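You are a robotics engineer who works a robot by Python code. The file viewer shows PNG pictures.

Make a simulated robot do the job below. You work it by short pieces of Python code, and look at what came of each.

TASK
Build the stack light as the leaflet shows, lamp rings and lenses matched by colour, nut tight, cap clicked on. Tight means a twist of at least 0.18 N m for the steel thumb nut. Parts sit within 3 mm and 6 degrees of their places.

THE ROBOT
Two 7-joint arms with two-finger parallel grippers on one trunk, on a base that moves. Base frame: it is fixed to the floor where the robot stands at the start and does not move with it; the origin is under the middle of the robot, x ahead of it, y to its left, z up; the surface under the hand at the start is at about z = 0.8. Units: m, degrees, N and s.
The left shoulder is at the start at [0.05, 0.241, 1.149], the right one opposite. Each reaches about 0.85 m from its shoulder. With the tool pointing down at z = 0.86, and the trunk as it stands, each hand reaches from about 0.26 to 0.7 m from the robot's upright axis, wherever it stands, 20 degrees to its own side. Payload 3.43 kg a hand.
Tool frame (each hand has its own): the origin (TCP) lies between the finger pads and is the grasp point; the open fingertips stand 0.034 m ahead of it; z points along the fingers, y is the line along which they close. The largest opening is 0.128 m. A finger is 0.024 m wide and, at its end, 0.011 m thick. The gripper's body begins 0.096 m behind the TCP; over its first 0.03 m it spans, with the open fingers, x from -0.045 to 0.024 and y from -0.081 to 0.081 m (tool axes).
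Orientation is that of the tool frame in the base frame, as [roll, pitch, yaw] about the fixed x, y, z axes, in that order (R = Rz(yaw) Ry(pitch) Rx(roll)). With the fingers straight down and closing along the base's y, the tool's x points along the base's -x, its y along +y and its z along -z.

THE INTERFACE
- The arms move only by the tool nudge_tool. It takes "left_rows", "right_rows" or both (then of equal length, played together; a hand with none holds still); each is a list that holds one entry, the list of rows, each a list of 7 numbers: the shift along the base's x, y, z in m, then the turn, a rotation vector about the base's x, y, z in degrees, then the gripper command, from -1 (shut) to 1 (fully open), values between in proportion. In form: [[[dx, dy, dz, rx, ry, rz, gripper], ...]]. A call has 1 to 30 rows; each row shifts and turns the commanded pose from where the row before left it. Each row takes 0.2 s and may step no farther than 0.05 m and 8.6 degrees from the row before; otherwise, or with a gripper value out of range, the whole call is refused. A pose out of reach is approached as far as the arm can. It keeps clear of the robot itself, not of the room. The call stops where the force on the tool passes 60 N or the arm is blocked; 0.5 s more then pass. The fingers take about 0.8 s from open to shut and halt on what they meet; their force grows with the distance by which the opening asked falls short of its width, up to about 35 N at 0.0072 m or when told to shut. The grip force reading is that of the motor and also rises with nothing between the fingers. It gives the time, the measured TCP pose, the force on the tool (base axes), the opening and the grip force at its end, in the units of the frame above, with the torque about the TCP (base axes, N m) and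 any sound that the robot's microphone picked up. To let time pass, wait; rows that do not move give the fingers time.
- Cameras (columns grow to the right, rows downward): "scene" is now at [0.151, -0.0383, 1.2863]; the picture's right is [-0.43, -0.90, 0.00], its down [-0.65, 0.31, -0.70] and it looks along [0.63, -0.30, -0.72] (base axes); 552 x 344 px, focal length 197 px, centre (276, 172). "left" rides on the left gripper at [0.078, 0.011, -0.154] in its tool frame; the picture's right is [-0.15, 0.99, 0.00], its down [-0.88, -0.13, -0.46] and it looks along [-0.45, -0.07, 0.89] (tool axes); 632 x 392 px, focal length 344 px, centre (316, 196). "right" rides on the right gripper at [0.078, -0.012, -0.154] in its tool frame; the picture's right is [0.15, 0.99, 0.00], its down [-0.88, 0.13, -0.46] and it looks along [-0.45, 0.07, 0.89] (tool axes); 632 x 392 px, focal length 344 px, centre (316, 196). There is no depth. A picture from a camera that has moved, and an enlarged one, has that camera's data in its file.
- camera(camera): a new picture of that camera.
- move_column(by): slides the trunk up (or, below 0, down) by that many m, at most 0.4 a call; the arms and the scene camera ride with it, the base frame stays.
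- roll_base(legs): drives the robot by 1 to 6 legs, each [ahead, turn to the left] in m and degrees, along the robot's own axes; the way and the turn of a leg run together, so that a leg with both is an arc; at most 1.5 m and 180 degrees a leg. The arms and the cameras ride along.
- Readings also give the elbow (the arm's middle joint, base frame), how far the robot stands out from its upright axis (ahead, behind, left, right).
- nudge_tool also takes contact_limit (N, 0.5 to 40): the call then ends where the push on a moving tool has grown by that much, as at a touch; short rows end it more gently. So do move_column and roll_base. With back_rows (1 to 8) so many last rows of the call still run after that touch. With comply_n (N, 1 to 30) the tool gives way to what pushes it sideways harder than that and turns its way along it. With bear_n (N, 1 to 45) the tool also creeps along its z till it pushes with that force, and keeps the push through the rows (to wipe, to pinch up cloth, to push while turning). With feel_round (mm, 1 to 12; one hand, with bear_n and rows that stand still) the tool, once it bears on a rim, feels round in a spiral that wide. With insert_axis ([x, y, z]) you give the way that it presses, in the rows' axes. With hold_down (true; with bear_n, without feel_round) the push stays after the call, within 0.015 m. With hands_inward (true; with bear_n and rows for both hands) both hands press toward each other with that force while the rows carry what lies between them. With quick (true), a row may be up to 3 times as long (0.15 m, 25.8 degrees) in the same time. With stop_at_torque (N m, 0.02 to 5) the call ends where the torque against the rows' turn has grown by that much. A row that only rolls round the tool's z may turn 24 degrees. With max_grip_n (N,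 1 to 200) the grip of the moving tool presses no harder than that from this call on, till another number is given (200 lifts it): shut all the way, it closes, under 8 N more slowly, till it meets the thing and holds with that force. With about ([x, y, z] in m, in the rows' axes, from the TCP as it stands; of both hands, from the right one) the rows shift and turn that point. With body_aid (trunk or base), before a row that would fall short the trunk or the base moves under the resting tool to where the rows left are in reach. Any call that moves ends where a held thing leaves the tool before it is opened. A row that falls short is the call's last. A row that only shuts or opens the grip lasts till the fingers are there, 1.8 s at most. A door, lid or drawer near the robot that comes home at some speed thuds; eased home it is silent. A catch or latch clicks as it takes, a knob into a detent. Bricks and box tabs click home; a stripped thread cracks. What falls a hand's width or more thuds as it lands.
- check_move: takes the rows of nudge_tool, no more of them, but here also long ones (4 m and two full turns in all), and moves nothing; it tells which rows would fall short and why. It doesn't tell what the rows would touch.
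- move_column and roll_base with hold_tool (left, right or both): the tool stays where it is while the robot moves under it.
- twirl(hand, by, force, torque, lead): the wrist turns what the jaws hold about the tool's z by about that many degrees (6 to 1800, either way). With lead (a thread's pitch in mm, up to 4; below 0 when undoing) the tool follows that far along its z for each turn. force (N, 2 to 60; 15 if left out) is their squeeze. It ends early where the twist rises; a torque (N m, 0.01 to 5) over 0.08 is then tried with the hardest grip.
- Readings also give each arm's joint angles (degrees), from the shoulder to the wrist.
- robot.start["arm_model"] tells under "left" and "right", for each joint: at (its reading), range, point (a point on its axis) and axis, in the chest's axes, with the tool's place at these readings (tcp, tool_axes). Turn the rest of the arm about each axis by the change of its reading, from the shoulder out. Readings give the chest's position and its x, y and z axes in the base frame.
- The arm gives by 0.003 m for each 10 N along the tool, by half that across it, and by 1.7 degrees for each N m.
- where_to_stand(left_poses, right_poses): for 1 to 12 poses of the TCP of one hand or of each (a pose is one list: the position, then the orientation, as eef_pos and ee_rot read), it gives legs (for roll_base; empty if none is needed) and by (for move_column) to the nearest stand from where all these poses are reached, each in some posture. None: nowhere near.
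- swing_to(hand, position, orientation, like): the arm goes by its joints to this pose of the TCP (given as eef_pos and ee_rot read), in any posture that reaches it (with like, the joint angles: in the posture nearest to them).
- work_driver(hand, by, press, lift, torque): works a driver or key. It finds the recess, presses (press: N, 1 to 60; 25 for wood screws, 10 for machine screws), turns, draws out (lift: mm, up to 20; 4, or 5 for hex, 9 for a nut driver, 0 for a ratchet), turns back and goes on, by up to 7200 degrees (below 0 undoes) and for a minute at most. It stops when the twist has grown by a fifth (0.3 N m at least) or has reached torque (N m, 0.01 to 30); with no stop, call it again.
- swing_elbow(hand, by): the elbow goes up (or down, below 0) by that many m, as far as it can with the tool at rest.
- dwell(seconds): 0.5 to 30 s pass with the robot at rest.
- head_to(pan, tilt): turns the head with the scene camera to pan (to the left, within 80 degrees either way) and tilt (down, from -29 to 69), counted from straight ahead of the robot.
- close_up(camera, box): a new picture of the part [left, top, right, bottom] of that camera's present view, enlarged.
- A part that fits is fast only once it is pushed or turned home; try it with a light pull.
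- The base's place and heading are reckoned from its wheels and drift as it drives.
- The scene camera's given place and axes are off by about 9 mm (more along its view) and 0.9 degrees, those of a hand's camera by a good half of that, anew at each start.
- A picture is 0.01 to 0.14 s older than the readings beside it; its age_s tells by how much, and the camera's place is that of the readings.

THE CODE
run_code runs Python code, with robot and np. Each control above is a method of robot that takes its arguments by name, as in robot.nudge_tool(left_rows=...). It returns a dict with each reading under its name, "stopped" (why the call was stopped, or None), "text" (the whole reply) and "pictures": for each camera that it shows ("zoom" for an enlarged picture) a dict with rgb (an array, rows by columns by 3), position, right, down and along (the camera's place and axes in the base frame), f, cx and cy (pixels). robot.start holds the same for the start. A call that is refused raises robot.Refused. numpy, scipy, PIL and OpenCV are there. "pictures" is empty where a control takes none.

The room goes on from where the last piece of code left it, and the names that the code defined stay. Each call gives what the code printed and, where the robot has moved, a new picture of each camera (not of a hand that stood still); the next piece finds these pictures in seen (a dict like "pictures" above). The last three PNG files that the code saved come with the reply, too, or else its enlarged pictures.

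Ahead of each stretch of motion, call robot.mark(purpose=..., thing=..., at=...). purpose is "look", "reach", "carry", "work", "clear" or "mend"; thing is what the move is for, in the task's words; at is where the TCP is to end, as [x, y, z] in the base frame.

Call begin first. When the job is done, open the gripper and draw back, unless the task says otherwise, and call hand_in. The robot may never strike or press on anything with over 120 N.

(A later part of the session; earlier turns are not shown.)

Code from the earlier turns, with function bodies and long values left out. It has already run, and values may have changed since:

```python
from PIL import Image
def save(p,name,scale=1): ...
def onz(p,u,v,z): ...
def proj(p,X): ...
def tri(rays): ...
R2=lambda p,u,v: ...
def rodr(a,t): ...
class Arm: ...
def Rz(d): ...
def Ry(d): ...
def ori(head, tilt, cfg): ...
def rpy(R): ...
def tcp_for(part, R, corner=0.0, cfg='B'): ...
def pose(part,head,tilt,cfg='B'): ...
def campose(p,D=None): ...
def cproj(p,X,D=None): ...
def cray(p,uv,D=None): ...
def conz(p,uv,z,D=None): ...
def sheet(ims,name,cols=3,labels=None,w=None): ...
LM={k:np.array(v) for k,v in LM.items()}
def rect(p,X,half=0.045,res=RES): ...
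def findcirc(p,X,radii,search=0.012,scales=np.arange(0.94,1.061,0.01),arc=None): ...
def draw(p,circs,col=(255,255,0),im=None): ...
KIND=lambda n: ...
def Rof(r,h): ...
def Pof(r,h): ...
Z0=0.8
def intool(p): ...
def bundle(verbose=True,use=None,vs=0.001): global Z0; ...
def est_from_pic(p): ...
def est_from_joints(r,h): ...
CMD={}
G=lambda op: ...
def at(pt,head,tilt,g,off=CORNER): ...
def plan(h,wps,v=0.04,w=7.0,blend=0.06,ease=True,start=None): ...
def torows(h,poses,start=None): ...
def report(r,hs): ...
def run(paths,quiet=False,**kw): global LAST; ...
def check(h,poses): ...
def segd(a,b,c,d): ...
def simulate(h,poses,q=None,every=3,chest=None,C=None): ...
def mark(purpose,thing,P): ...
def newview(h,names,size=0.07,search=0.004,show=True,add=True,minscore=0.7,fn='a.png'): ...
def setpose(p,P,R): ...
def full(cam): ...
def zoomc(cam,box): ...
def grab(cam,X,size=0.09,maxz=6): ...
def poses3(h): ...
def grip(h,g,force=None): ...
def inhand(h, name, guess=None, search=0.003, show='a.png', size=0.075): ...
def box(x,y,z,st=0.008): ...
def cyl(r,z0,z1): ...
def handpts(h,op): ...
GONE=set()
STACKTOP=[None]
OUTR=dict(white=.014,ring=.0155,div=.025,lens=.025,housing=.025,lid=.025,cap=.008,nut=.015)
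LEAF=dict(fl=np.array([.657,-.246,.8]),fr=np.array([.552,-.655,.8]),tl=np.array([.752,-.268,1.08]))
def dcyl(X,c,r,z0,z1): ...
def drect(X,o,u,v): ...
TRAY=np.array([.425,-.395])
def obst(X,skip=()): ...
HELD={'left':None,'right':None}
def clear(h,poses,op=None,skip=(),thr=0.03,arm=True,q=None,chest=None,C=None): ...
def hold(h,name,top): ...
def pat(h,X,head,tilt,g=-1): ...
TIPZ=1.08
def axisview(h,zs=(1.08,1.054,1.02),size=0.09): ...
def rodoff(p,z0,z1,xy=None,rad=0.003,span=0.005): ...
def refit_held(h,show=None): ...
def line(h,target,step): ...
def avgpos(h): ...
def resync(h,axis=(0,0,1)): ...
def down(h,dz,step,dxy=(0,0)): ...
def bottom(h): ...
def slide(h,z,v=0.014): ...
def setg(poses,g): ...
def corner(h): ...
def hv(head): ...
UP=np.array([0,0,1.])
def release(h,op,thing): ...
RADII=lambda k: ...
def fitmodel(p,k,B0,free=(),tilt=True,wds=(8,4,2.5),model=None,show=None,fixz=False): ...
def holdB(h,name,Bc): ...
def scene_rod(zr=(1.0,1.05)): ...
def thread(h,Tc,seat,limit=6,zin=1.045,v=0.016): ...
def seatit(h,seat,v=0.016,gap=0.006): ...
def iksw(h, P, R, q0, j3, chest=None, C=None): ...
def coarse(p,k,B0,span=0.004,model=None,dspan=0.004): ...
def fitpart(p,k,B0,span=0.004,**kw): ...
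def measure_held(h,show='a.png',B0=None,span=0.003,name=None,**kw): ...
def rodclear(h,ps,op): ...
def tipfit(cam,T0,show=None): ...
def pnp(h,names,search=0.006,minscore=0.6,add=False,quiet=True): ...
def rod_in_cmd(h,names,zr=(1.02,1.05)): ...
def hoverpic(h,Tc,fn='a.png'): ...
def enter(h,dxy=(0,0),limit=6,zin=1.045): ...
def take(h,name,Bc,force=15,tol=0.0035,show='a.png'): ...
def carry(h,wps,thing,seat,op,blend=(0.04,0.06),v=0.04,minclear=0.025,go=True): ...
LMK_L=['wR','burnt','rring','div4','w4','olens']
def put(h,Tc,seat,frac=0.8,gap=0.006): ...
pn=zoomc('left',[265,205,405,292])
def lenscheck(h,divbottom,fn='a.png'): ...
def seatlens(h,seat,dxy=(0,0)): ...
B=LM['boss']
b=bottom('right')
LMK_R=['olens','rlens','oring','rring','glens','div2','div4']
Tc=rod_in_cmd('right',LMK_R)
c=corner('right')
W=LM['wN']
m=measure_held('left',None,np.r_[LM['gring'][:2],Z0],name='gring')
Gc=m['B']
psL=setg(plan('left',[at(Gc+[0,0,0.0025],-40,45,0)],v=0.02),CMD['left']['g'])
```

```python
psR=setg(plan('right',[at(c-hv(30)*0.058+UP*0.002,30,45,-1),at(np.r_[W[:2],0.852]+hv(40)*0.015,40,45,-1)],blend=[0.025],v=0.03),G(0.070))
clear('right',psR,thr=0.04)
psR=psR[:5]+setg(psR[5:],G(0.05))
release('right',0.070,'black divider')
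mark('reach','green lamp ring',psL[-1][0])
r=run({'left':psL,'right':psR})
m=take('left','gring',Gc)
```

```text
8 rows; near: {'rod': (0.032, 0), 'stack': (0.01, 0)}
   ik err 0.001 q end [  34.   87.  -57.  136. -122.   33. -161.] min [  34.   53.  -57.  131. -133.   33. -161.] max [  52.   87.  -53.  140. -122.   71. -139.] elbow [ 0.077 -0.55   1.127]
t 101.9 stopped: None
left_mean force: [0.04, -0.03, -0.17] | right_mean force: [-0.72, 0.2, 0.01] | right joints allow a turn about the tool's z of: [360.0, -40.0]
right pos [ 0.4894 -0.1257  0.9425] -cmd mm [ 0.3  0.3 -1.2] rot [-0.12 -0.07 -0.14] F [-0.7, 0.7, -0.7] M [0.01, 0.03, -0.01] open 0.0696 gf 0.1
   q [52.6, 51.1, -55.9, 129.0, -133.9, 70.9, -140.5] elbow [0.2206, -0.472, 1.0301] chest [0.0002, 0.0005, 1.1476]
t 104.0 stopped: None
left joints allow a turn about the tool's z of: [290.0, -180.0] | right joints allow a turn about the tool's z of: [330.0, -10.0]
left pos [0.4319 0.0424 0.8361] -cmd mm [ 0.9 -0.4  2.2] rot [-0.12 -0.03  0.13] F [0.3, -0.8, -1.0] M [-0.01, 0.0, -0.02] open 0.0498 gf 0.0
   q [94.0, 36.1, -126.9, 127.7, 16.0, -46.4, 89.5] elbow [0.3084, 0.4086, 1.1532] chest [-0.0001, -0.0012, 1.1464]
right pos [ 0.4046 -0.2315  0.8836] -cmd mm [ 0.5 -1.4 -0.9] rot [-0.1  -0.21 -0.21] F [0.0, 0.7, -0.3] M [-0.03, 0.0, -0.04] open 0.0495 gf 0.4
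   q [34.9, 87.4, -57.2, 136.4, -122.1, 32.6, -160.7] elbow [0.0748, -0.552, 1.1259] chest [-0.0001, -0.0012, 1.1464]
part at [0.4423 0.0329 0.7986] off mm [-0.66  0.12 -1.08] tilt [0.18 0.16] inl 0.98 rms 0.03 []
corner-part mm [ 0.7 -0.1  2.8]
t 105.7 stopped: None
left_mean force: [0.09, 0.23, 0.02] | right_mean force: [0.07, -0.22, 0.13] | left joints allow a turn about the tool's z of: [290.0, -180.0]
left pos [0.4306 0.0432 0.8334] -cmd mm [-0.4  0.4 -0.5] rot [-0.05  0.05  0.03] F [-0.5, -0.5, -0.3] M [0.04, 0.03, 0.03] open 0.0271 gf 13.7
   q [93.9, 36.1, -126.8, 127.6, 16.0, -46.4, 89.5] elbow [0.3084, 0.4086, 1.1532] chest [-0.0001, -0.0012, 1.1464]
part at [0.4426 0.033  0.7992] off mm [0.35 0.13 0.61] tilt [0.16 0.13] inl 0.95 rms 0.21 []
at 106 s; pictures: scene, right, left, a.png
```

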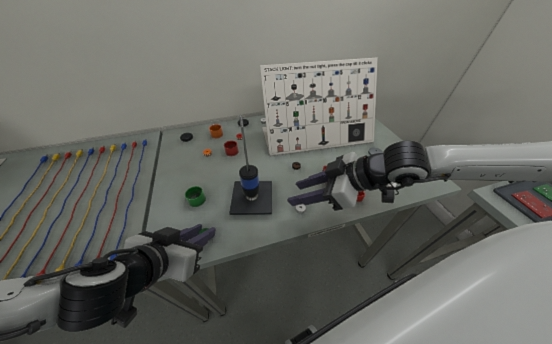

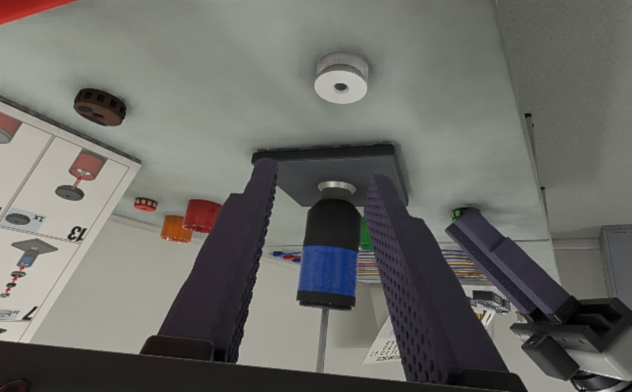

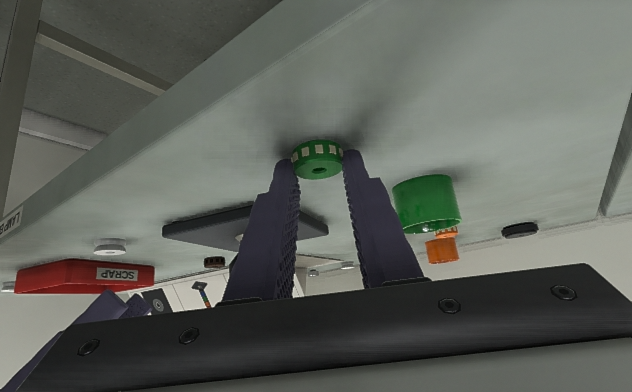

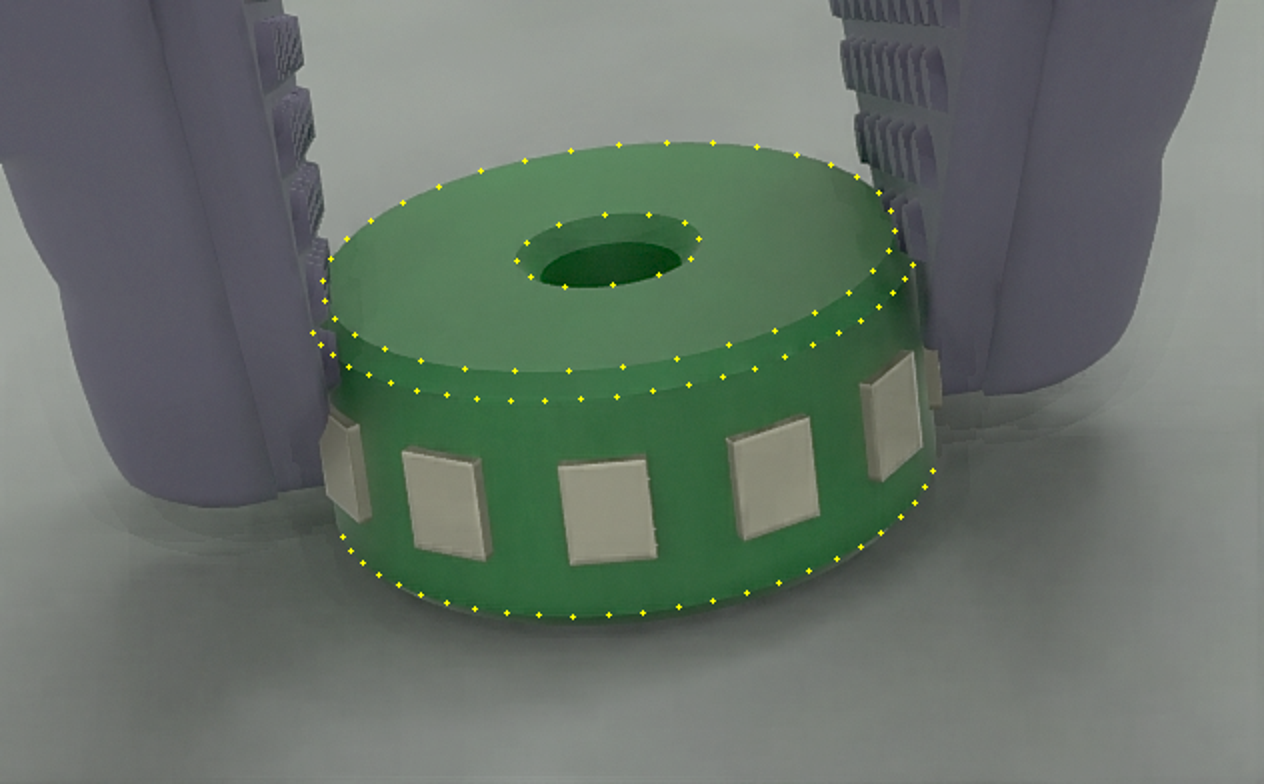

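```python
B=LM['boss']; b=bottom('left')
ps=carry('left',[pat('left',b+[0.012,-0.008,0.07],-41,45),pat('left',[0.485,-0.03,1.125],-48,45),pat('left',[B[0],B[1],TIPZ+0.011],-50,45)],'green lamp ring onto the rod',0.9215,0.027,blend=(0.04,0.05))
m=measure_held('left',None); holdB('left','gring',m['B'])
Tc=rod_in_cmd('left',LMK_L); hoverpic('left',Tc)
```

```text
13 rows; near: {'table': (0.016, 0), 'rod': (0.017, 12), 'part-rod': (0.015, 11)}
   ik err 0.0001 q end [ 136.   13. -116.   99.  108.  -34.   36.] min [  97.   13. -127.   99.   19.  -46.   33.] max [ 142.   36. -116.  130.  110.  -29.   89.] elbow [0.27 0.29 1.36]
rod [0.131, 0.126, 0.118, 0.11, 0.101, 0.093, 0.084, 0.076, 0.074, 0.059, 0.034, 0.019, 0.017]
t 108.8 stopped: None
left joints allow a turn about the tool's z of: [210.0, -170.0]
left pos [ 0.4923 -0.1068  1.1273] -cmd mm [-0.   0.   1.6] rot [ 0.  -0.   0.1] F [0.2, 0.8, -0.9] M [0.02, 0.0, -0.01] open 0.0271 gf 12.9
   q [133.5, 13.5, -112.9, 99.0, 105.0, -36.3, 37.3] elbow [0.277, 0.2965, 1.3509] chest [-0.0002, 0.0011, 1.1471]
part at [ 0.5022 -0.1186  1.0908] off mm [ 0.12 -0.17 -0.16] tilt [0.16 0.07] inl 0.92 rms 0.25 []
used ['burnt', 'rring', 'div4', 'w4', 'olens'] readings [ 0.6 -0.1  1.1] true-cmd: rot [ 0.01 -0.1   0.05] mm [0.36 0.21 1.09]
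rod side offset -0.1 score 1.0 tip-nominal mm [-0.53 -0.29 -1.1 ] PART-TIP mm [ 0.65  0.11 11.95]
at 109 s; pictures: scene, left, a.png
```

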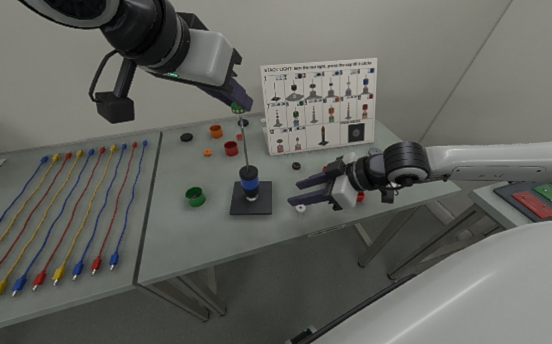

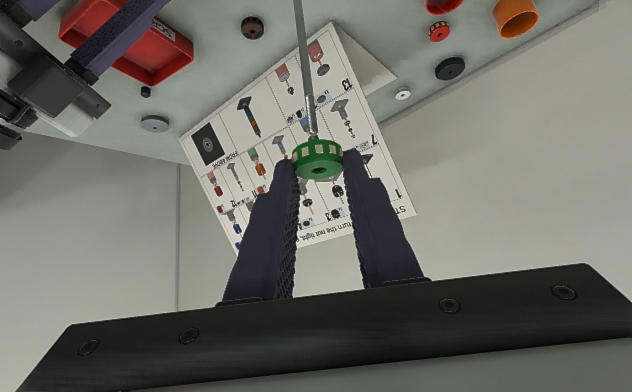

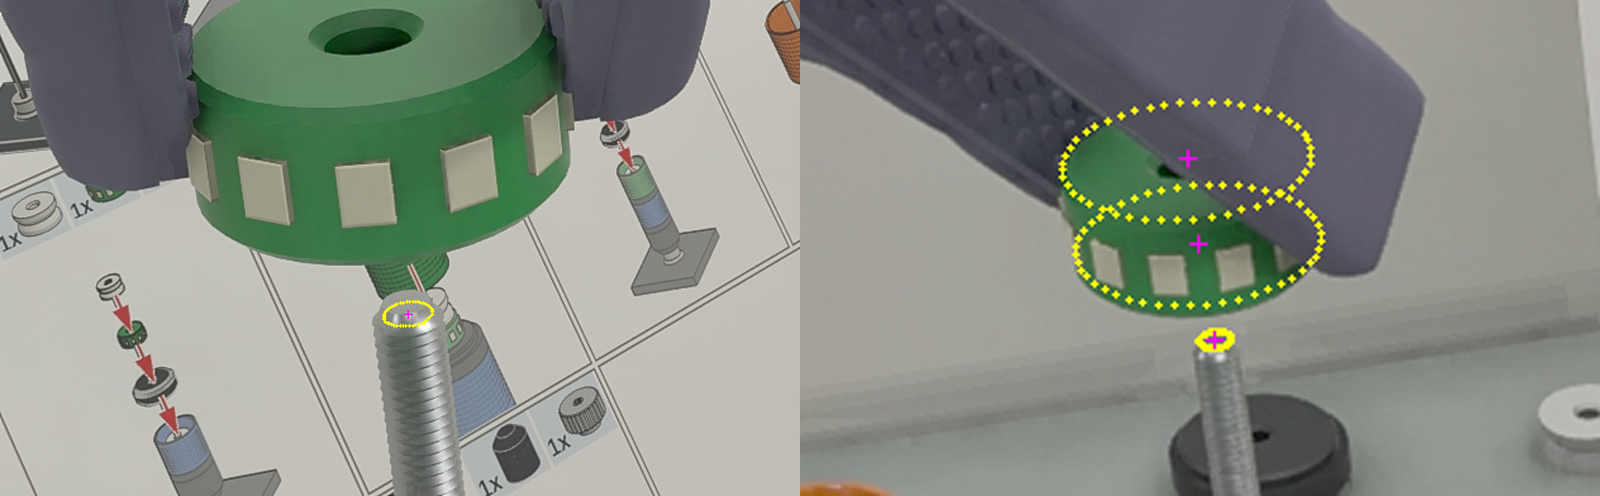

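```python
put('left',Tc,0.9215,frac=0.5)
```

```text
in: F [0.0, -0.2, -0.1] pos-cmd [-0.3  1.  -0.2]
part at [ 0.5019 -0.1187  1.0443] off mm [ 0.04 -0.05 -0.05] tilt [0.2  0.11] inl 0.91 rms 0.23 []
slid: [3.1, -2.5, 1.4]
t 115.6 stopped: stopped in row 6 (left hand): the force on the tool changed by as much as was asked; the commanded pose now lies on the row's line, as far along as the tool got
left joints allow a turn about the tool's z of: [340.0, -180.0] | stopped in row 6 (left hand): the force on the tool changed by as much as was asked; the commanded pose now lies on the row's line, as far along as the tool got
left pos [ 0.4914 -0.1067  0.9563] -cmd mm [-0.6  0.2  3.8] rot [-0.09  0.11  0.06] F [1.1, 0.6, -0.3] M [-0.04, 0.03, 0.0] open 0.0271 gf 13.3
   q [117.9, 8.4, -124.4, 105.5, 58.0, -26.8, 75.5] elbow [0.3283, 0.27, 1.2833] chest [-0.0001, 0.0011, 1.1469]
resync by [-0.2  0.2  3.7]
bottom [ 0.5019 -0.1187  0.9212] seat expected 0.9215
part at [ 0.5014 -0.1181  0.9215] off mm [-0.46  0.62  0.33] tilt [0.41 0.21] inl 0.9 rms 0.24 []
seat error mm 0.01
scene rod offset mm 0.17 0.88
at 116 s; pictures: scene, left, a.png
```

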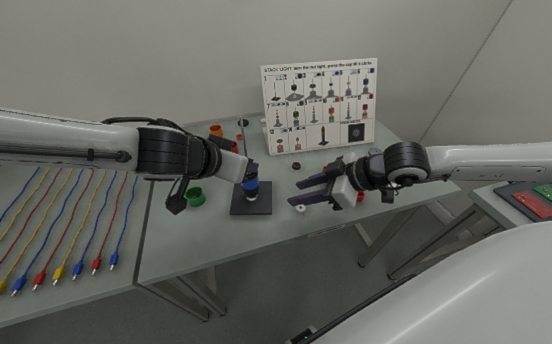

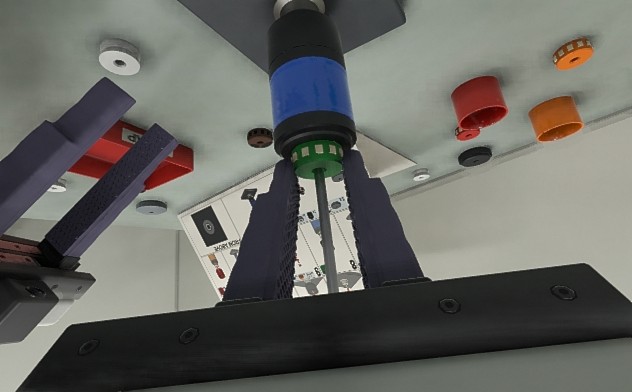

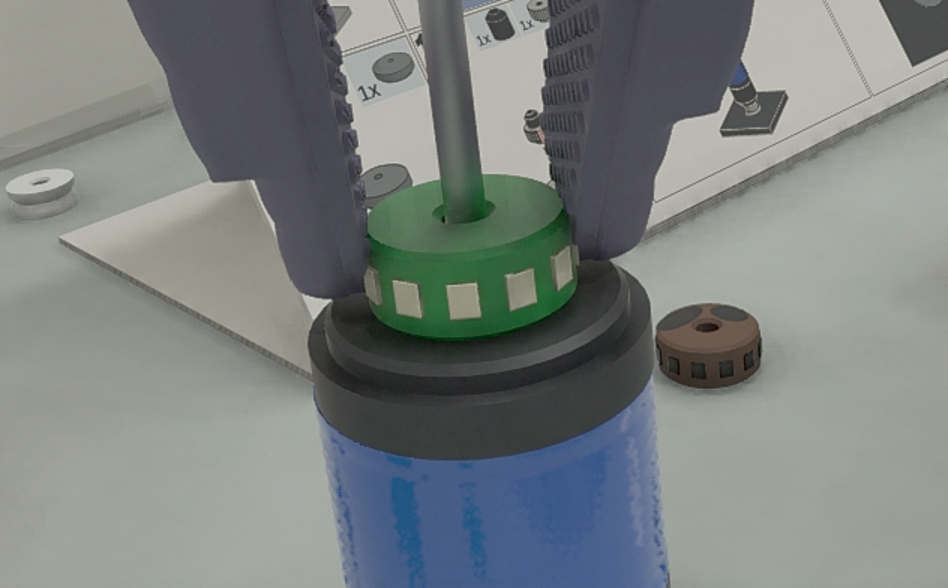

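```python
STACKTOP[0]=0.9215; HELD['left']=None
c=corner('left'); Lq=LM['glens']
for hd in(-25,-35):
    psL=setg(plan('left',[at(c-hv(-50)*0.06+UP*0.01,-46,43,-1),at(np.r_[Lq[:2],0.90]-hv(hd)*0.03,hd,40,-1),at(np.r_[Lq[:2],Z0+0.010],hd,40,-1)],blend=[0.025,0.04],v=0.03),G(0.072))
    q=clear('left',psL,thr=0.04); print(rodclear('left',psL,0.072))
m=measure_held('right',None,np.r_[LM['wN'][:2],Z0],name='wN'); Wc=m['B']
psR=setg(plan('right',[at(Wc+[0,0,0.0014],40,45,0)],v=0.02),CMD['right']['g']); clear('right',psR,thr=0.04); check('right',psR)
```

```text
12 rows; near: {'table': (0.01, 11), 'rod': (0.033, 0), 'stack': (0.013, 0), 'glens': (0.011, 11)}
   ik err 0.0002 q end [ 104.   19. -131.  103.   42.  -38.   92.] min [ 104.   10. -131.  103.   42.  -39.   77.] max [ 122.   23. -124.  118.   57.  -28.   92.] elbow [0.342 0.329 1.207]
[0.033, 0.036, 0.043, 0.043, 0.052, 0.072, 0.096, 0.109, 0.11, 0.109, 0.108, 0.107]
12 rows; near: {'table': (0.01, 11), 'rod': (0.033, 0), 'stack': (0.013, 0), 'glens': (0.011, 9)}
   ik err 0.0002 q end [ 105.   22. -133.  101.   45.  -28.   79.] min [ 105.   10. -135.  101.   45.  -34.   75.] max [ 122.   25. -124.  118.   58.  -28.   81.] elbow [0.336 0.345 1.208]
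[0.033, 0.036, 0.044, 0.046, 0.055, 0.075, 0.099, 0.115, 0.115, 0.112, 0.11, 0.11]
part at [ 0.4038 -0.2278  0.8001] off mm [-0.68  1.87  0.45] tilt [ 0.06 -0.05] inl 0.92 rms 0.1 []
5 rows; near: {'table': (0.002, 4), 'tray': (0.037, 4), 'wN': (0.009, 3)}
   ik err 0.0002 q end [  29.   86.  -62.  133. -135.   25. -156.] min [  29.   86.  -62.  133. -135.   25. -160.] max [  34.   87.  -58.  136. -123.   32. -156.] elbow [ 0.076 -0.548  1.118]
5 rows: every row is in reach
at 116 s; pictures: scene, 508_zoom.png
```

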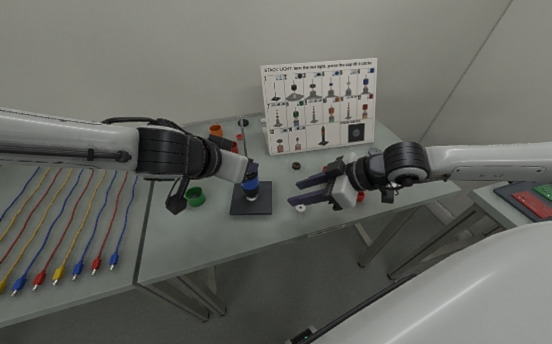

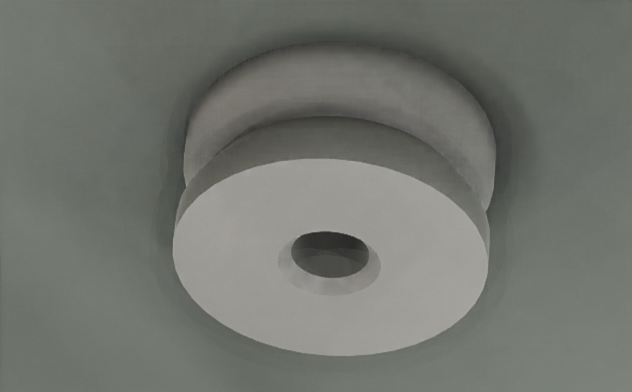

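```python
Wc=np.array([0.4041,-0.2285,0.7999])
psR=setg(plan('right',[at(Wc+[0,0,0.0014],40,45,0)],v=0.02),CMD['right']['g'])
hd=-30
psL=setg(plan('left',[at(c-hv(-50)*0.06+UP*0.01,-46,43,-1),at(np.r_[Lq[:2],0.90]-hv(hd)*0.03,hd,40,-1),at(np.r_[Lq[:2],Z0+0.010],hd,40,-1)],blend=[0.025,0.04],v=0.03),G(0.072))
release('left',0.072,'green lamp ring')
mark('reach','white spacer',psR[-1][0])
r=run({'left':psL,'right':psR})
m=take('right','wN',Wc)
```

```text
t 116.8 stopped: None
left_mean force: [0.06, 0.36, 0.33] | right_mean force: [0.1, -0.22, -0.08] | left joints allow a turn about the tool's z of: [340.0, -180.0]
left pos [ 0.4913 -0.1066  0.9563] -cmd mm [-0.7  0.3  0.2] rot [-0.09  0.11  0.06] F [0.1, -0.6, -0.9] M [0.05, -0.01, 0.01] open 0.0719 gf 0.1
   q [117.9, 8.4, -124.4, 105.6, 58.0, -26.8, 75.5] elbow [0.3283, 0.27, 1.2833] chest [-0.0001, 0.0011, 1.1469]
t 119.7 stopped: None
left joints allow a turn about the tool's z of: [280.0, -180.0] | right joints allow a turn about the tool's z of: [360.0, -10.0]
left pos [0.5546 0.0401 0.8436] -cmd mm [-1.6  0.3  0.2] rot [-0.13  0.08 -0.03] F [-0.7, 0.1, 0.0] M [-0.02, -0.02, 0.02] open 0.0719 gf 0.0
   q [100.0, 24.1, -126.5, 102.3, 43.5, -36.2, 80.1] elbow [0.3369, 0.353, 1.1877] chest [-0.0001, 0.0003, 1.1509]
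right pos [ 0.3917 -0.2397  0.8328] -cmd mm [-0.5 -1.2 -1. ] rot [-0.   0.  -0.1] F [0.8, -0.8, 0.0] M [0.0, -0.02, -0.03] open 0.0498 gf 0.0
   q [27.9, 85.9, -62.1, 132.5, -135.8, 24.9, -155.2] elbow [0.0759, -0.5492, 1.1191] chest [-0.0001, 0.0003, 1.1509]
part at [ 0.4038 -0.2274  0.8005] off mm [-0.31  1.07  0.89] tilt [-0.   -0.09] inl 0.97 rms 0.06 []
corner-part mm [ 0.3 -1.1  0.8]
t 121.4 stopped: None
left_mean force: [0.0, -0.15, 0.31] | right_mean force: [-0.04, 0.05, 0.11] | right joints allow a turn about the tool's z of: [360.0, -10.0]
right pos [ 0.3917 -0.2396  0.8328] -cmd mm [-0.5 -1.1 -1. ] rot [-0.   0.  -0.1] F [0.2, -0.1, -0.4] M [-0.01, 0.01, 0.0] open 0.0257 gf 13.9
   q [27.9, 85.9, -62.1, 132.5, -135.9, 24.9, -155.2] elbow [0.0759, -0.5492, 1.1191] chest [-0.0, 0.0003, 1.1509]
part at [ 0.4043 -0.2283  0.8006] off mm [ 0.54 -0.91  0.03] tilt [-0.06 -0.01] inl 0.86 rms 0.24 []
at 121 s; pictures: scene, right, left, a.png
```

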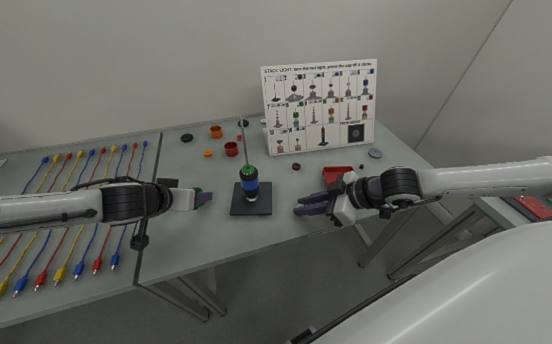

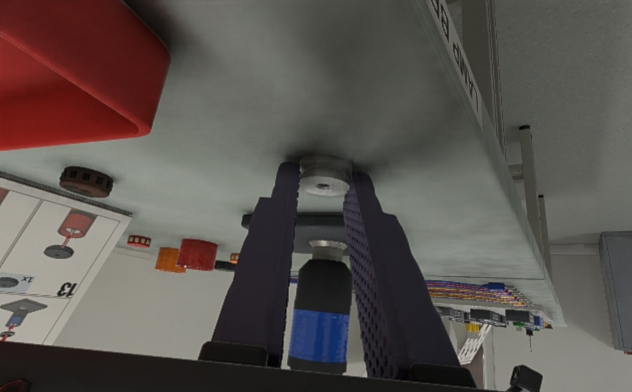

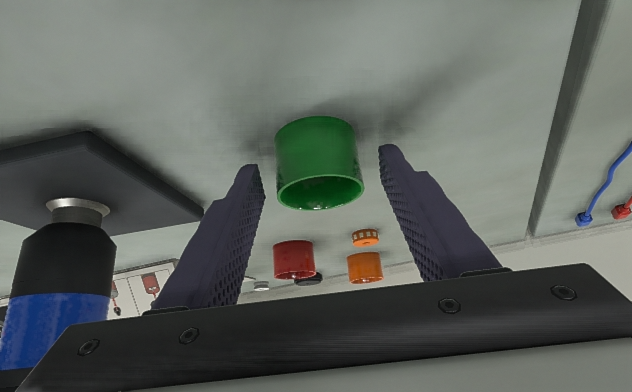

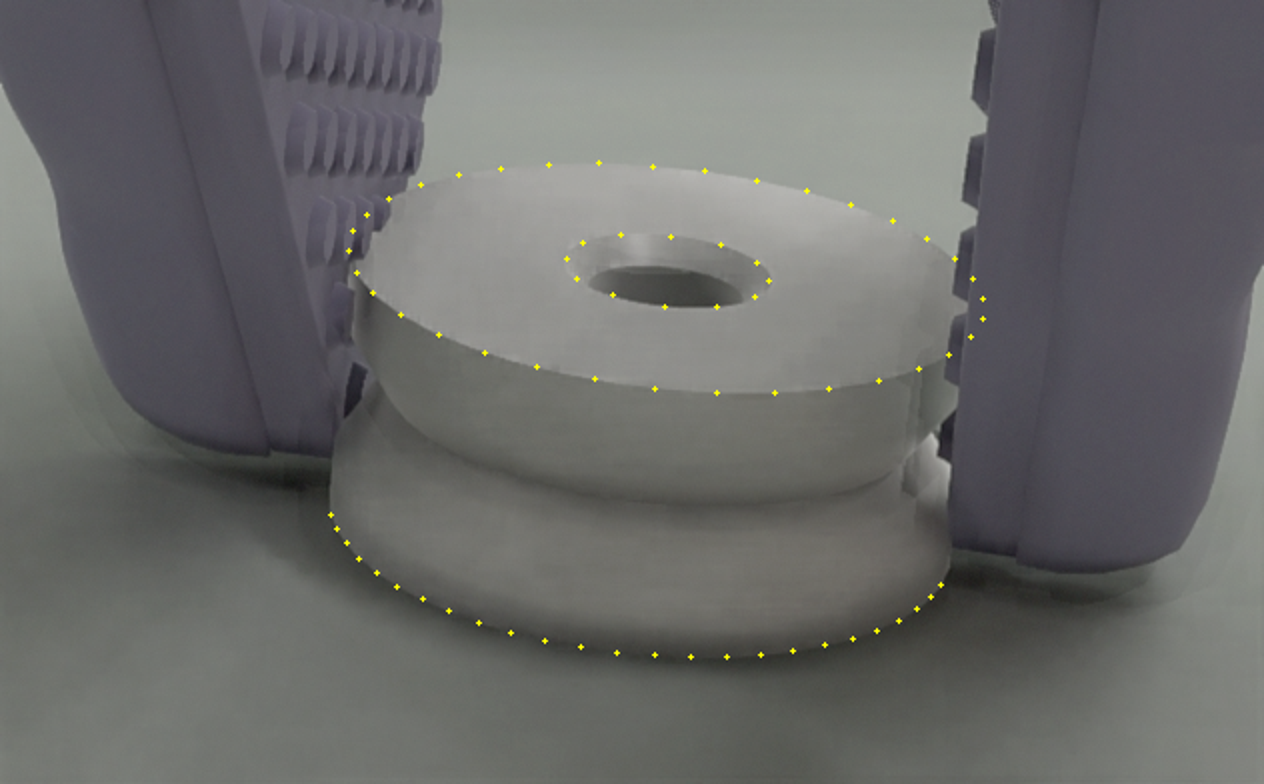

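```python
B=LM['boss']; b=bottom('right')
ps=carry('right',[pat('right',b+[0.03,0.0,0.06],37,45),pat('right',[0.505,-0.215,1.125],30,45),pat('right',[B[0],B[1],TIPZ+0.013],30,45)],'white spacer onto the rod',0.9345,0.026,blend=(0.04,0.05))
m=measure_held('right',None); holdB('right','wN',m['B'])
LMK_R=['olens','rlens','oring','rring','div2','div4']
Tc=rod_in_cmd('right',LMK_R); hoverpic('right',Tc)
```

```text
13 rows; near: {'table': (0.015, 0), 'rod': (0.017, 12), 'part-rod': (0.016, 11)}
   ik err 0.0 q end [  80.   45.  -48.  123. -108.   90. -141.] min [  30.   45.  -61.  120. -132.   27. -160.] max [  80.   86.  -39.  135.  -97.   90. -141.] elbow [ 0.278 -0.45   1.125]
rod [0.12, 0.11, 0.1, 0.092, 0.085, 0.078, 0.073, 0.069, 0.072, 0.052, 0.027, 0.018, 0.017]
t 124.4 stopped: None
right joints allow a turn about the tool's z of: [320.0, -30.0]
right pos [ 0.4881 -0.1283  1.1255] -cmd mm [-0.2 -2.  -0.8] rot [-0.18 -0.11 -0.31] F [0.1, -0.6, -0.8] M [0.03, -0.02, -0.02] open 0.0254 gf 12.9
   q [79.9, 45.0, -47.4, 122.9, -108.4, 90.4, -140.6] elbow [0.2795, -0.4482, 1.1212] chest [-0.0, 0.0003, 1.1509]
part at [ 0.5019 -0.1186  1.0913] off mm [-0.22 -0.12 -1.74] tilt [-0.42  0.22] inl 0.85 rms 0.25 []
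used ['olens', 'rlens', 'oring', 'rring', 'div2', 'div4'] readings [-0.2 -0.8  0.1] true-cmd: rot [-0.16 -0.09 -0.18] mm [ 0.11 -1.22  0.5 ]
rod side offset 0.5 score 0.97 tip-nominal mm [-0.5   1.81 -0.5 ] PART-TIP mm [ 0.29 -1.93 11.76]
at 124 s; pictures: scene, right, a.png
```

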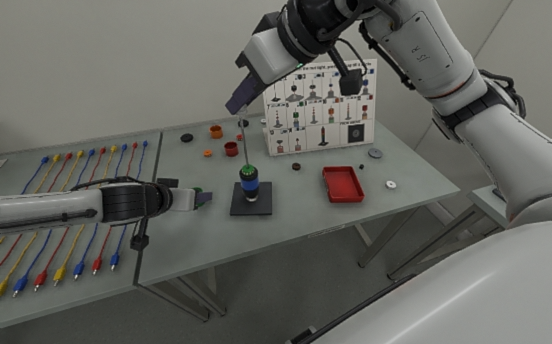

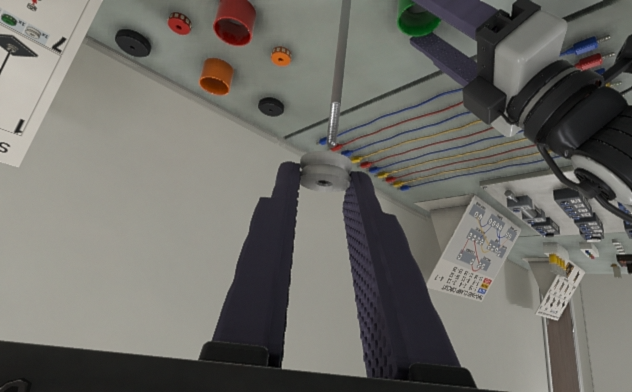

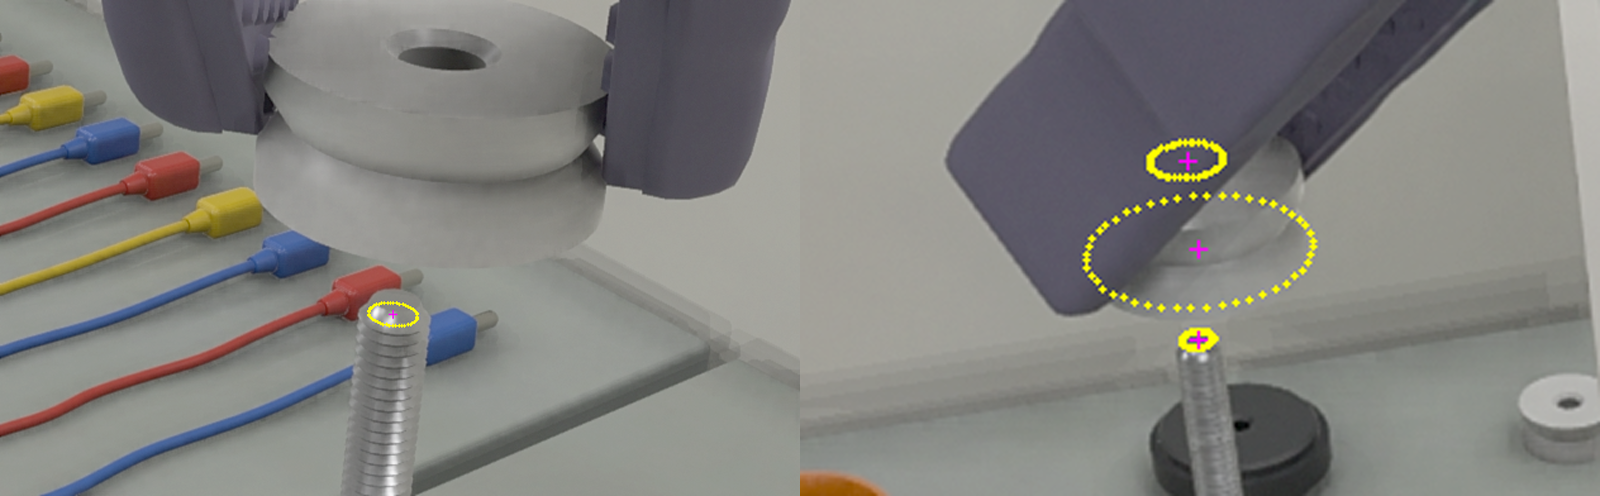

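```python
put('right',Tc,0.9345,frac=0.8)
```

```text
in: F [0.4, -0.7, -0.4] pos-cmd [-0.6 -0.  -0.4]
part at [ 0.502  -0.1168  1.0446] off mm [ 0.36  0.17 -0.16] tilt [-0.44  0.09] inl 0.84 rms 0.26 []
slid: [0.9, 0.5, -1.0]
t 131.1 stopped: stopped in row 6 (right hand): the force on the tool changed by as much as was asked; the commanded pose now lies on the row's line, as far along as the tool got
right joints allow a turn about the tool's z of: [360.0, -40.0] | stopped in row 6 (right hand): the force on the tool changed by as much as was asked; the commanded pose now lies on the row's line, as far along as the tool got
right pos [ 0.4886 -0.1258  0.9693] -cmd mm [ 0.5 -1.   3.6] rot [-0.01 -0.12 -0.07] F [0.5, 0.6, 1.3] M [0.0, 0.0, 0.01] open 0.0254 gf 12.4
   q [58.3, 51.8, -57.4, 129.8, -130.1, 72.5, -138.8] elbow [0.2293, -0.472, 1.0546] chest [-0.0001, 0.0003, 1.1508]
resync by [ 0.3 -0.5  3.8]
bottom [ 0.502  -0.1168  0.9343] seat expected 0.9345
part at [ 0.5015 -0.1172  0.9346] off mm [-0.51 -0.38  0.25] tilt [-0.48  0.18] inl 0.84 rms 0.24 []
seat error mm 0.08
scene rod offset mm 0.07 0.9
at 131 s; pictures: scene, right, a.png
```

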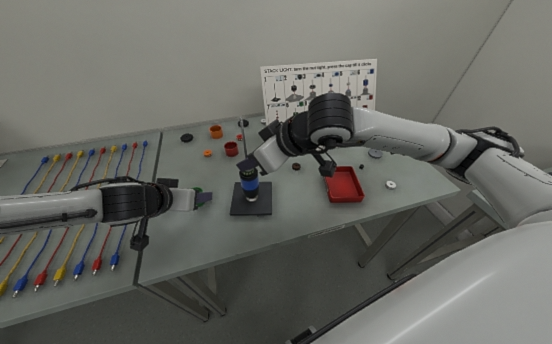

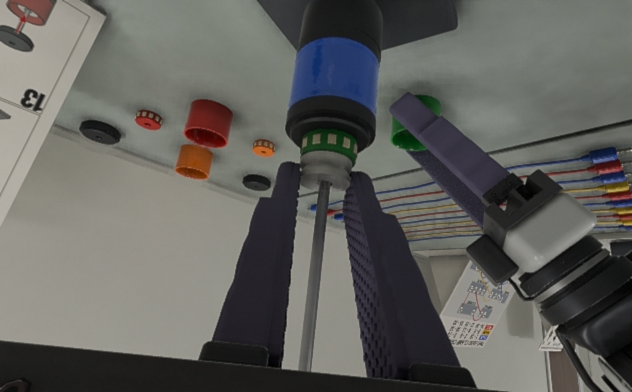

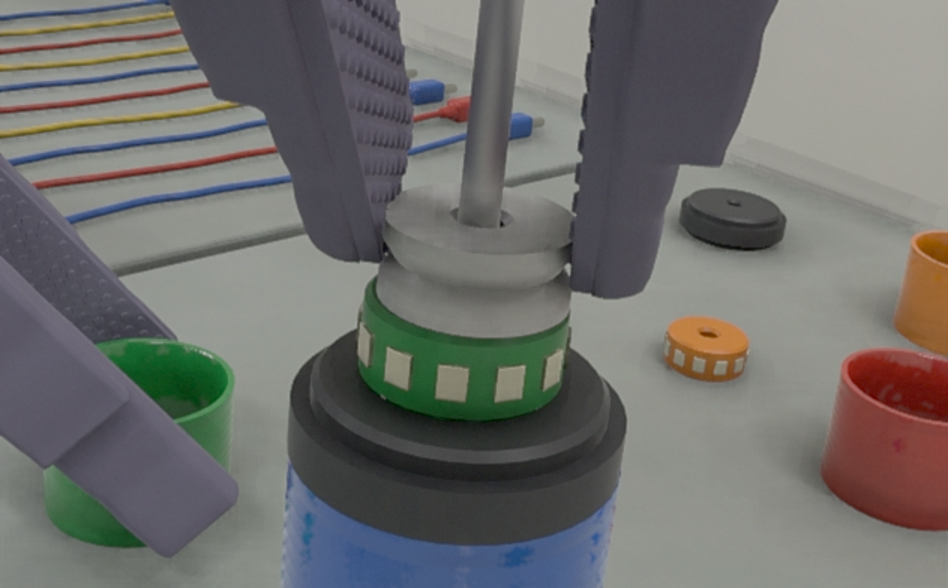

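```python
fl=lambda u,v:(632-u/2,392-v/2)
print('nut',[conz(pn,fl(184,205),Z0+z) for z in(0.012,0.014)])
Fb=conz(pn,fl(381,341),Z0+0.004); print('fin back bottom',Fb,'fin front',conz(pn,fl(950,392),Z0+0.004),'base left edge',conz(pn,fl(263,541),Z0+0.004),conz(pn,fl(1103,661),Z0+0.004),'base back edge',conz(pn,fl(205,385),Z0+.004))
u=LEAF['fr']-LEAF['fl']; u/=np.linalg.norm(u); nb=np.array([-u[1],u[0],0]); print(u,nb)
def onplane(p,uv,X0,n):
    o,d=cray(p,uv); return o+d*((X0-o)@n)/(d@n)
Ft=onplane(pn,fl(400,22),Fb,u); print('fin edge up',Ft)
E=onplane(pn,fl(768,0),LEAF['fl'],u); print('board left edge',E,(E-LEAF['fl'])@nb,E[2]-Z0, 'lean deg',np.degrees(np.arctan2((E-LEAF['fl'])@nb,E[2]-LEAF['fl'][2])))
print('fin along',(Fb-LEAF['fl'])@u,'back',(Fb-LEAF['fl'])@nb,(Ft-LEAF['fl'])@nb,Ft[2]-Z0)
full('left'); pL=zoomc('left',[170,235,310,322]); Image.fromarray(draw(pL,[])[::-1,::-1]).resize((1264,784),Image.LANCZOS).save('a.png')
full('right'); pR=zoomc('right',[0,0,260,260]); Image.fromarray(draw(pR,[])).resize((1264,784),Image.LANCZOS).save('b.png')
full('scene'); zs=zoomc('scene',[130,95,290,150]); save(zs,'c.png',2)
```

```text
nut [array([ 0.8798, -0.4307,  0.8116]), array([ 0.8736, -0.4215,  0.8136])]
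fin back bottom [ 0.8063 -0.3682  0.8036] fin front [ 0.704  -0.342   0.8036] base left edge [ 0.7712 -0.274   0.8036] [ 0.6533 -0.2442  0.8036] base back edge [ 0.8228 -0.3434  0.8036]
[-0.2477 -0.9688  0.    ] [ 0.9688 -0.2477  0.    ]
fin edge up [ 0.7926 -0.3647  0.852 ]
board left edge [ 0.6872 -0.2543  0.8695] 0.03227802687157309 0.06983618045429496 lean deg 25.704873365053984
fin along 0.08086699051052014 back 0.17588379334582105 0.1618030106472044 0.05235746042102507
at 131 s; pictures: a.png, b.png, c.png
```

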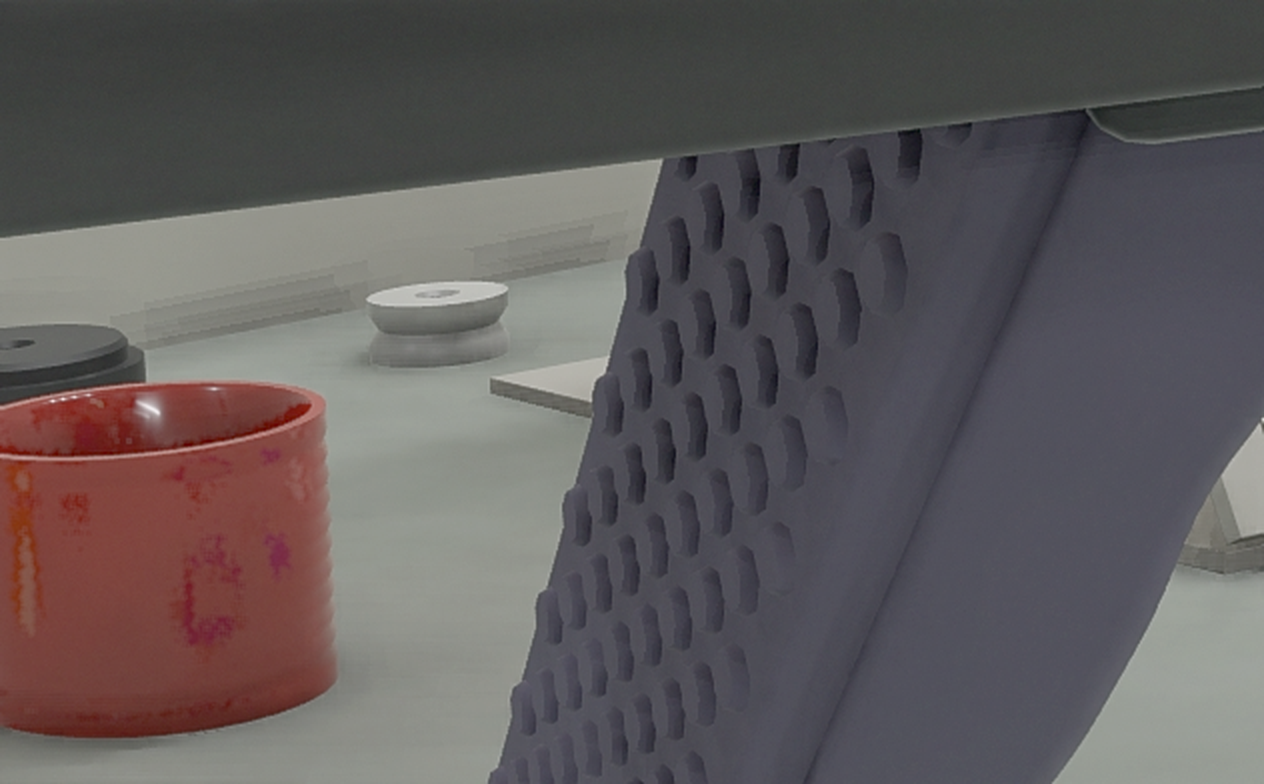

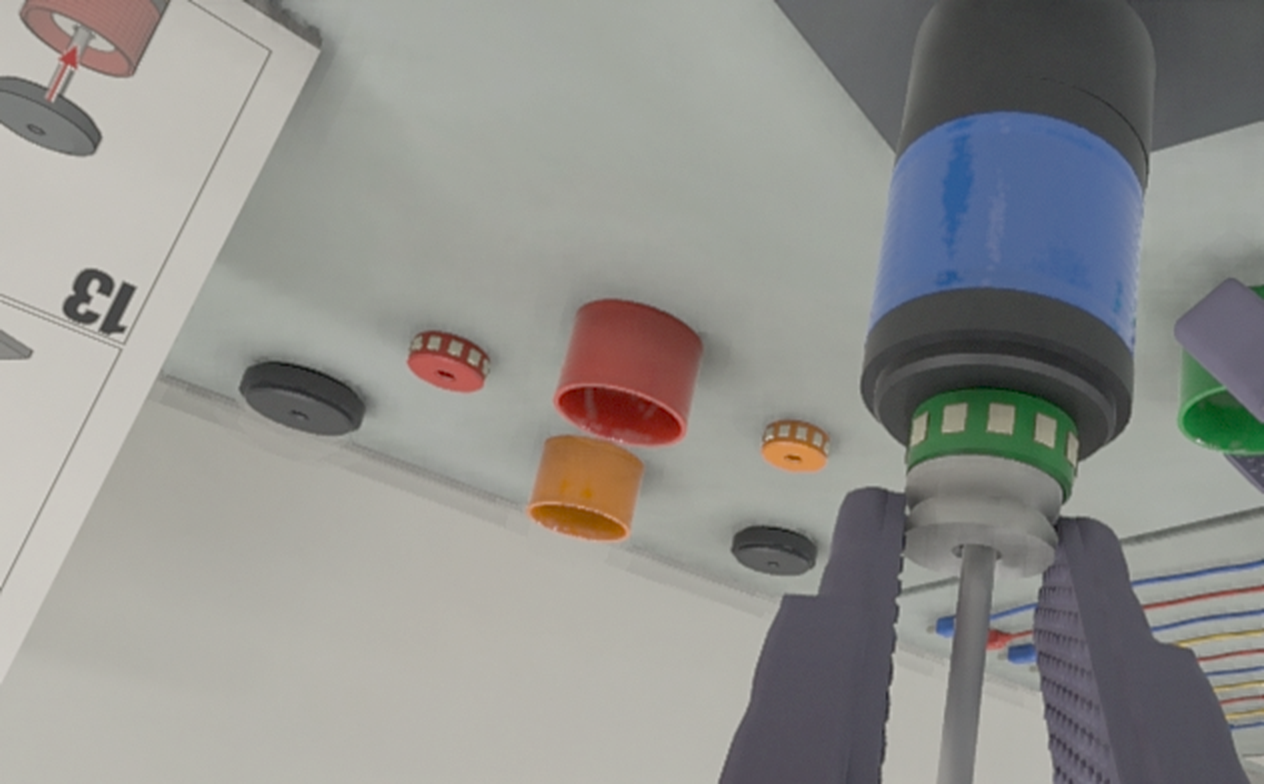

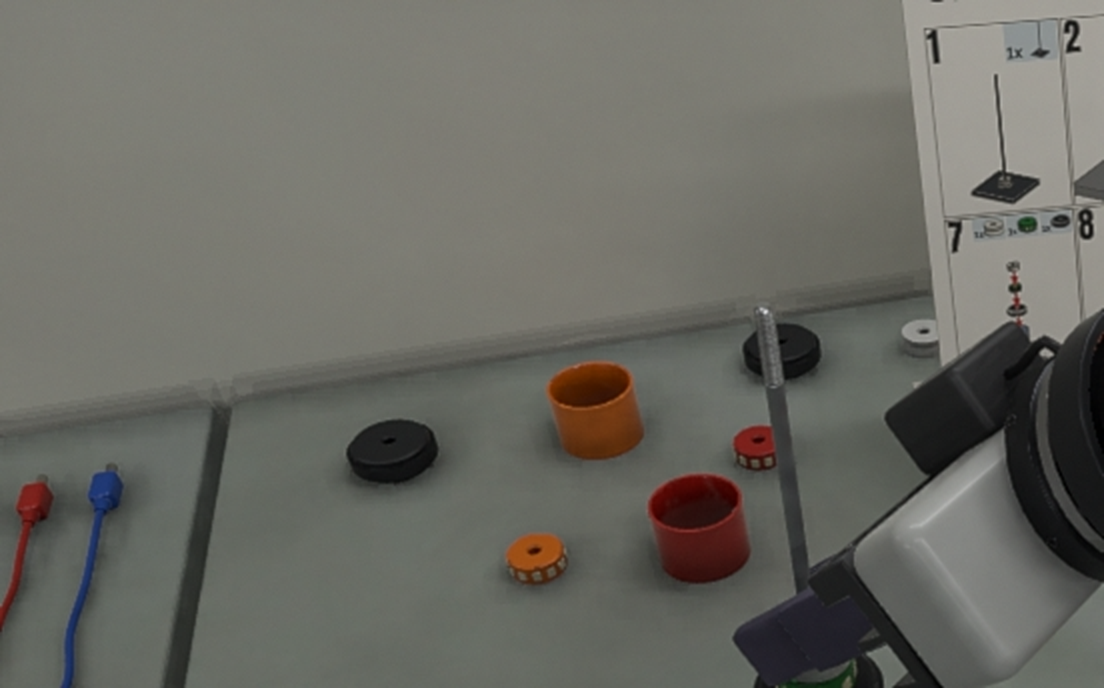

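```python
Wa=conz(zs,(232/2,402/2),Z0); Wb=conz(zs,(930/2,296/2),Z0); print(Wa,Wb)
wd=(Wb-Wa)/np.linalg.norm(Wb-Wa); WN=np.array([-wd[1],wd[0],0]); print('wall normal',WN,np.degrees(np.arctan2(WN[1],WN[0])),Wa@WN)
LM['nut']=np.array([0.875,-0.423,Z0+0.013]); print('nut-wall',(Wa-LM['nut'])@WN,'w4',(Wa-LM['w4'])@WN,'div4',(Wa-LM['div4'])@WN,'div2',(Wa-LM['div2'])@WN)
LEAF['tl']=LEAF['fl']+nb*0.1265+UP*0.270
FIN=np.array([LEAF['fl']+u*0.083+nb*(a*0.176+b*0.108)+UP*b*0.233 for a in np.linspace(0,1,25) for b in np.linspace(0,1,35) if a+b<=1.001])
from scipy.spatial import cKDTree
FT=cKDTree(FIN)
def obst(X,skip=()):
    out={'table':X[:,2].min()-Z0,'rod':dcyl(X,LM['boss'],.003,.8,1.08).min(),'plate':dcyl(X,LM['boss'],.075,.8,.812).min(),
     'leaflet':drect(X,LEAF['fl'],LEAF['fr']-LEAF['fl'],LEAF['tl']-LEAF['fl']).min()-.004,'tray':dcyl(X,TRAY,.075,.8,.83).min(),
     'wall':((Wa-X)@WN).min(),'fin':FT.query(X)[0].min()-.003,'foot':drect(X,LEAF['fl']+UP*.002,LEAF['fr']-LEAF['fl'],nb*.18).min()}
    if STACKTOP[0]: out['stack']=dcyl(X,LM['boss'],.025,.8,STACKTOP[0]).min()
    for n in LM:
        if KIND(n) in OUTR and n not in GONE: out[n]=dcyl(X,LM[n],OUTR[KIND(n)],.8,LM[n][2]).min()
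    return {k:v for k,v in out.items() if k not in skip}
for nm,op in(('nut',0.046),('w4',0.046),('div4',0.068),('div2',0.068)):
    print(nm)
    for t in(35,45,52):
        row=[]
        for hd in((-60,-70,-76,-82,-88,-94) if nm in('nut','w4') else (-20,-35,-50,-65,-80)):
            P,R,g=at(np.r_[LM[nm][:2],Z0+0.003],hd,t,0); d=obst(handpts('left',op)@R.T+P); row.append('%d: w%.0f f%.0f l%.0f'%(hd,d['wall']*1000,d['fin']*1000,d['leaflet']*1000))
        print('  ',t,' | '.join(row))
```

```text
[1.0077 0.0991 0.7996] [ 0.9362 -0.3464  0.7996]
wall normal [ 0.9874 -0.1583  0.    ] -9.107224276126484 0.9792775919382174
nut-wall 0.048354441317104105 w4 0.06179712240955059 div4 0.05359249400836544 div2 0.09554516133424854
nut
   35 -60: w10 f-0 l-3 | -70: w6 f-0 l-3 | -76: w-2 f6 l1 | -82: w-9 f15 l14 | -88: w-15 f24 l30 | -94: w-20 f30 l46
   45 -60: w11 f-2 l-4 | -70: w10 f-2 l-2 | -76: w7 f5 l16 | -82: w-2 f15 l34 | -88: w-11 f24 l52 | -94: w-19 f32 l69
   52 -60: w13 f-2 l-3 | -70: w11 f-1 l11 | -76: w11 f7 l30 | -82: w2 f17 l49 | -88: w-8 f28 l67 | -94: w-17 f38 l84
w4
   35 -60: w23 f48 l25 | -70: w19 f51 l44 | -76: w12 f50 l49 | -82: w5 f49 l55 | -88: w-1 f49 l63 | -94: w-7 f50 l72
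   45 -60: w25 f53 l32 | -70: w24 f52 l45 | -76: w20 f52 l56 | -82: w11 f51 l67 | -88: w3 f52 l78 | -94: w-5 f53 l88
   52 -60: w26 f53 l31 | -70: w25 f53 l52 | -76: w25 f53 l64 | -82: w15 f53 l76 | -88: w5 f54 l86 | -94: w-4 f55 l96
div4
   35 -20: w26 f94 l28 | -35: w16 f109 l56 | -50: w9 f121 l74 | -65: w5 f121 l95 | -80: w-1 f125 l115
   45 -20: w28 f94 l32 | -35: w19 f113 l55 | -50: w11 f122 l80 | -65: w7 f123 l105 | -80: w5 f128 l128
   52 -20: w31 f94 l30 | -35: w21 f118 l55 | -50: w13 f122 l86 | -65: w8 f124 l111 | -80: w6 f130 l138
div2
   35 -20: w68 f325 l243 | -35: w58 f340 l259 | -50: w51 f345 l276 | -65: w47 f349 l291 | -80: w41 f356 l296
   45 -20: w70 f327 l245 | -35: w61 f345 l265 | -50: w53 f346 l288 | -65: w49 f351 l294 | -80: w47 f359 l298
   52 -20: w73 f328 l246 | -35: w63 f346 l269 | -50: w55 f348 l290 | -65: w50 f353 l295 | -80: w48 f361 l299
at 131 s; pictures: none, as the robot has not moved
```

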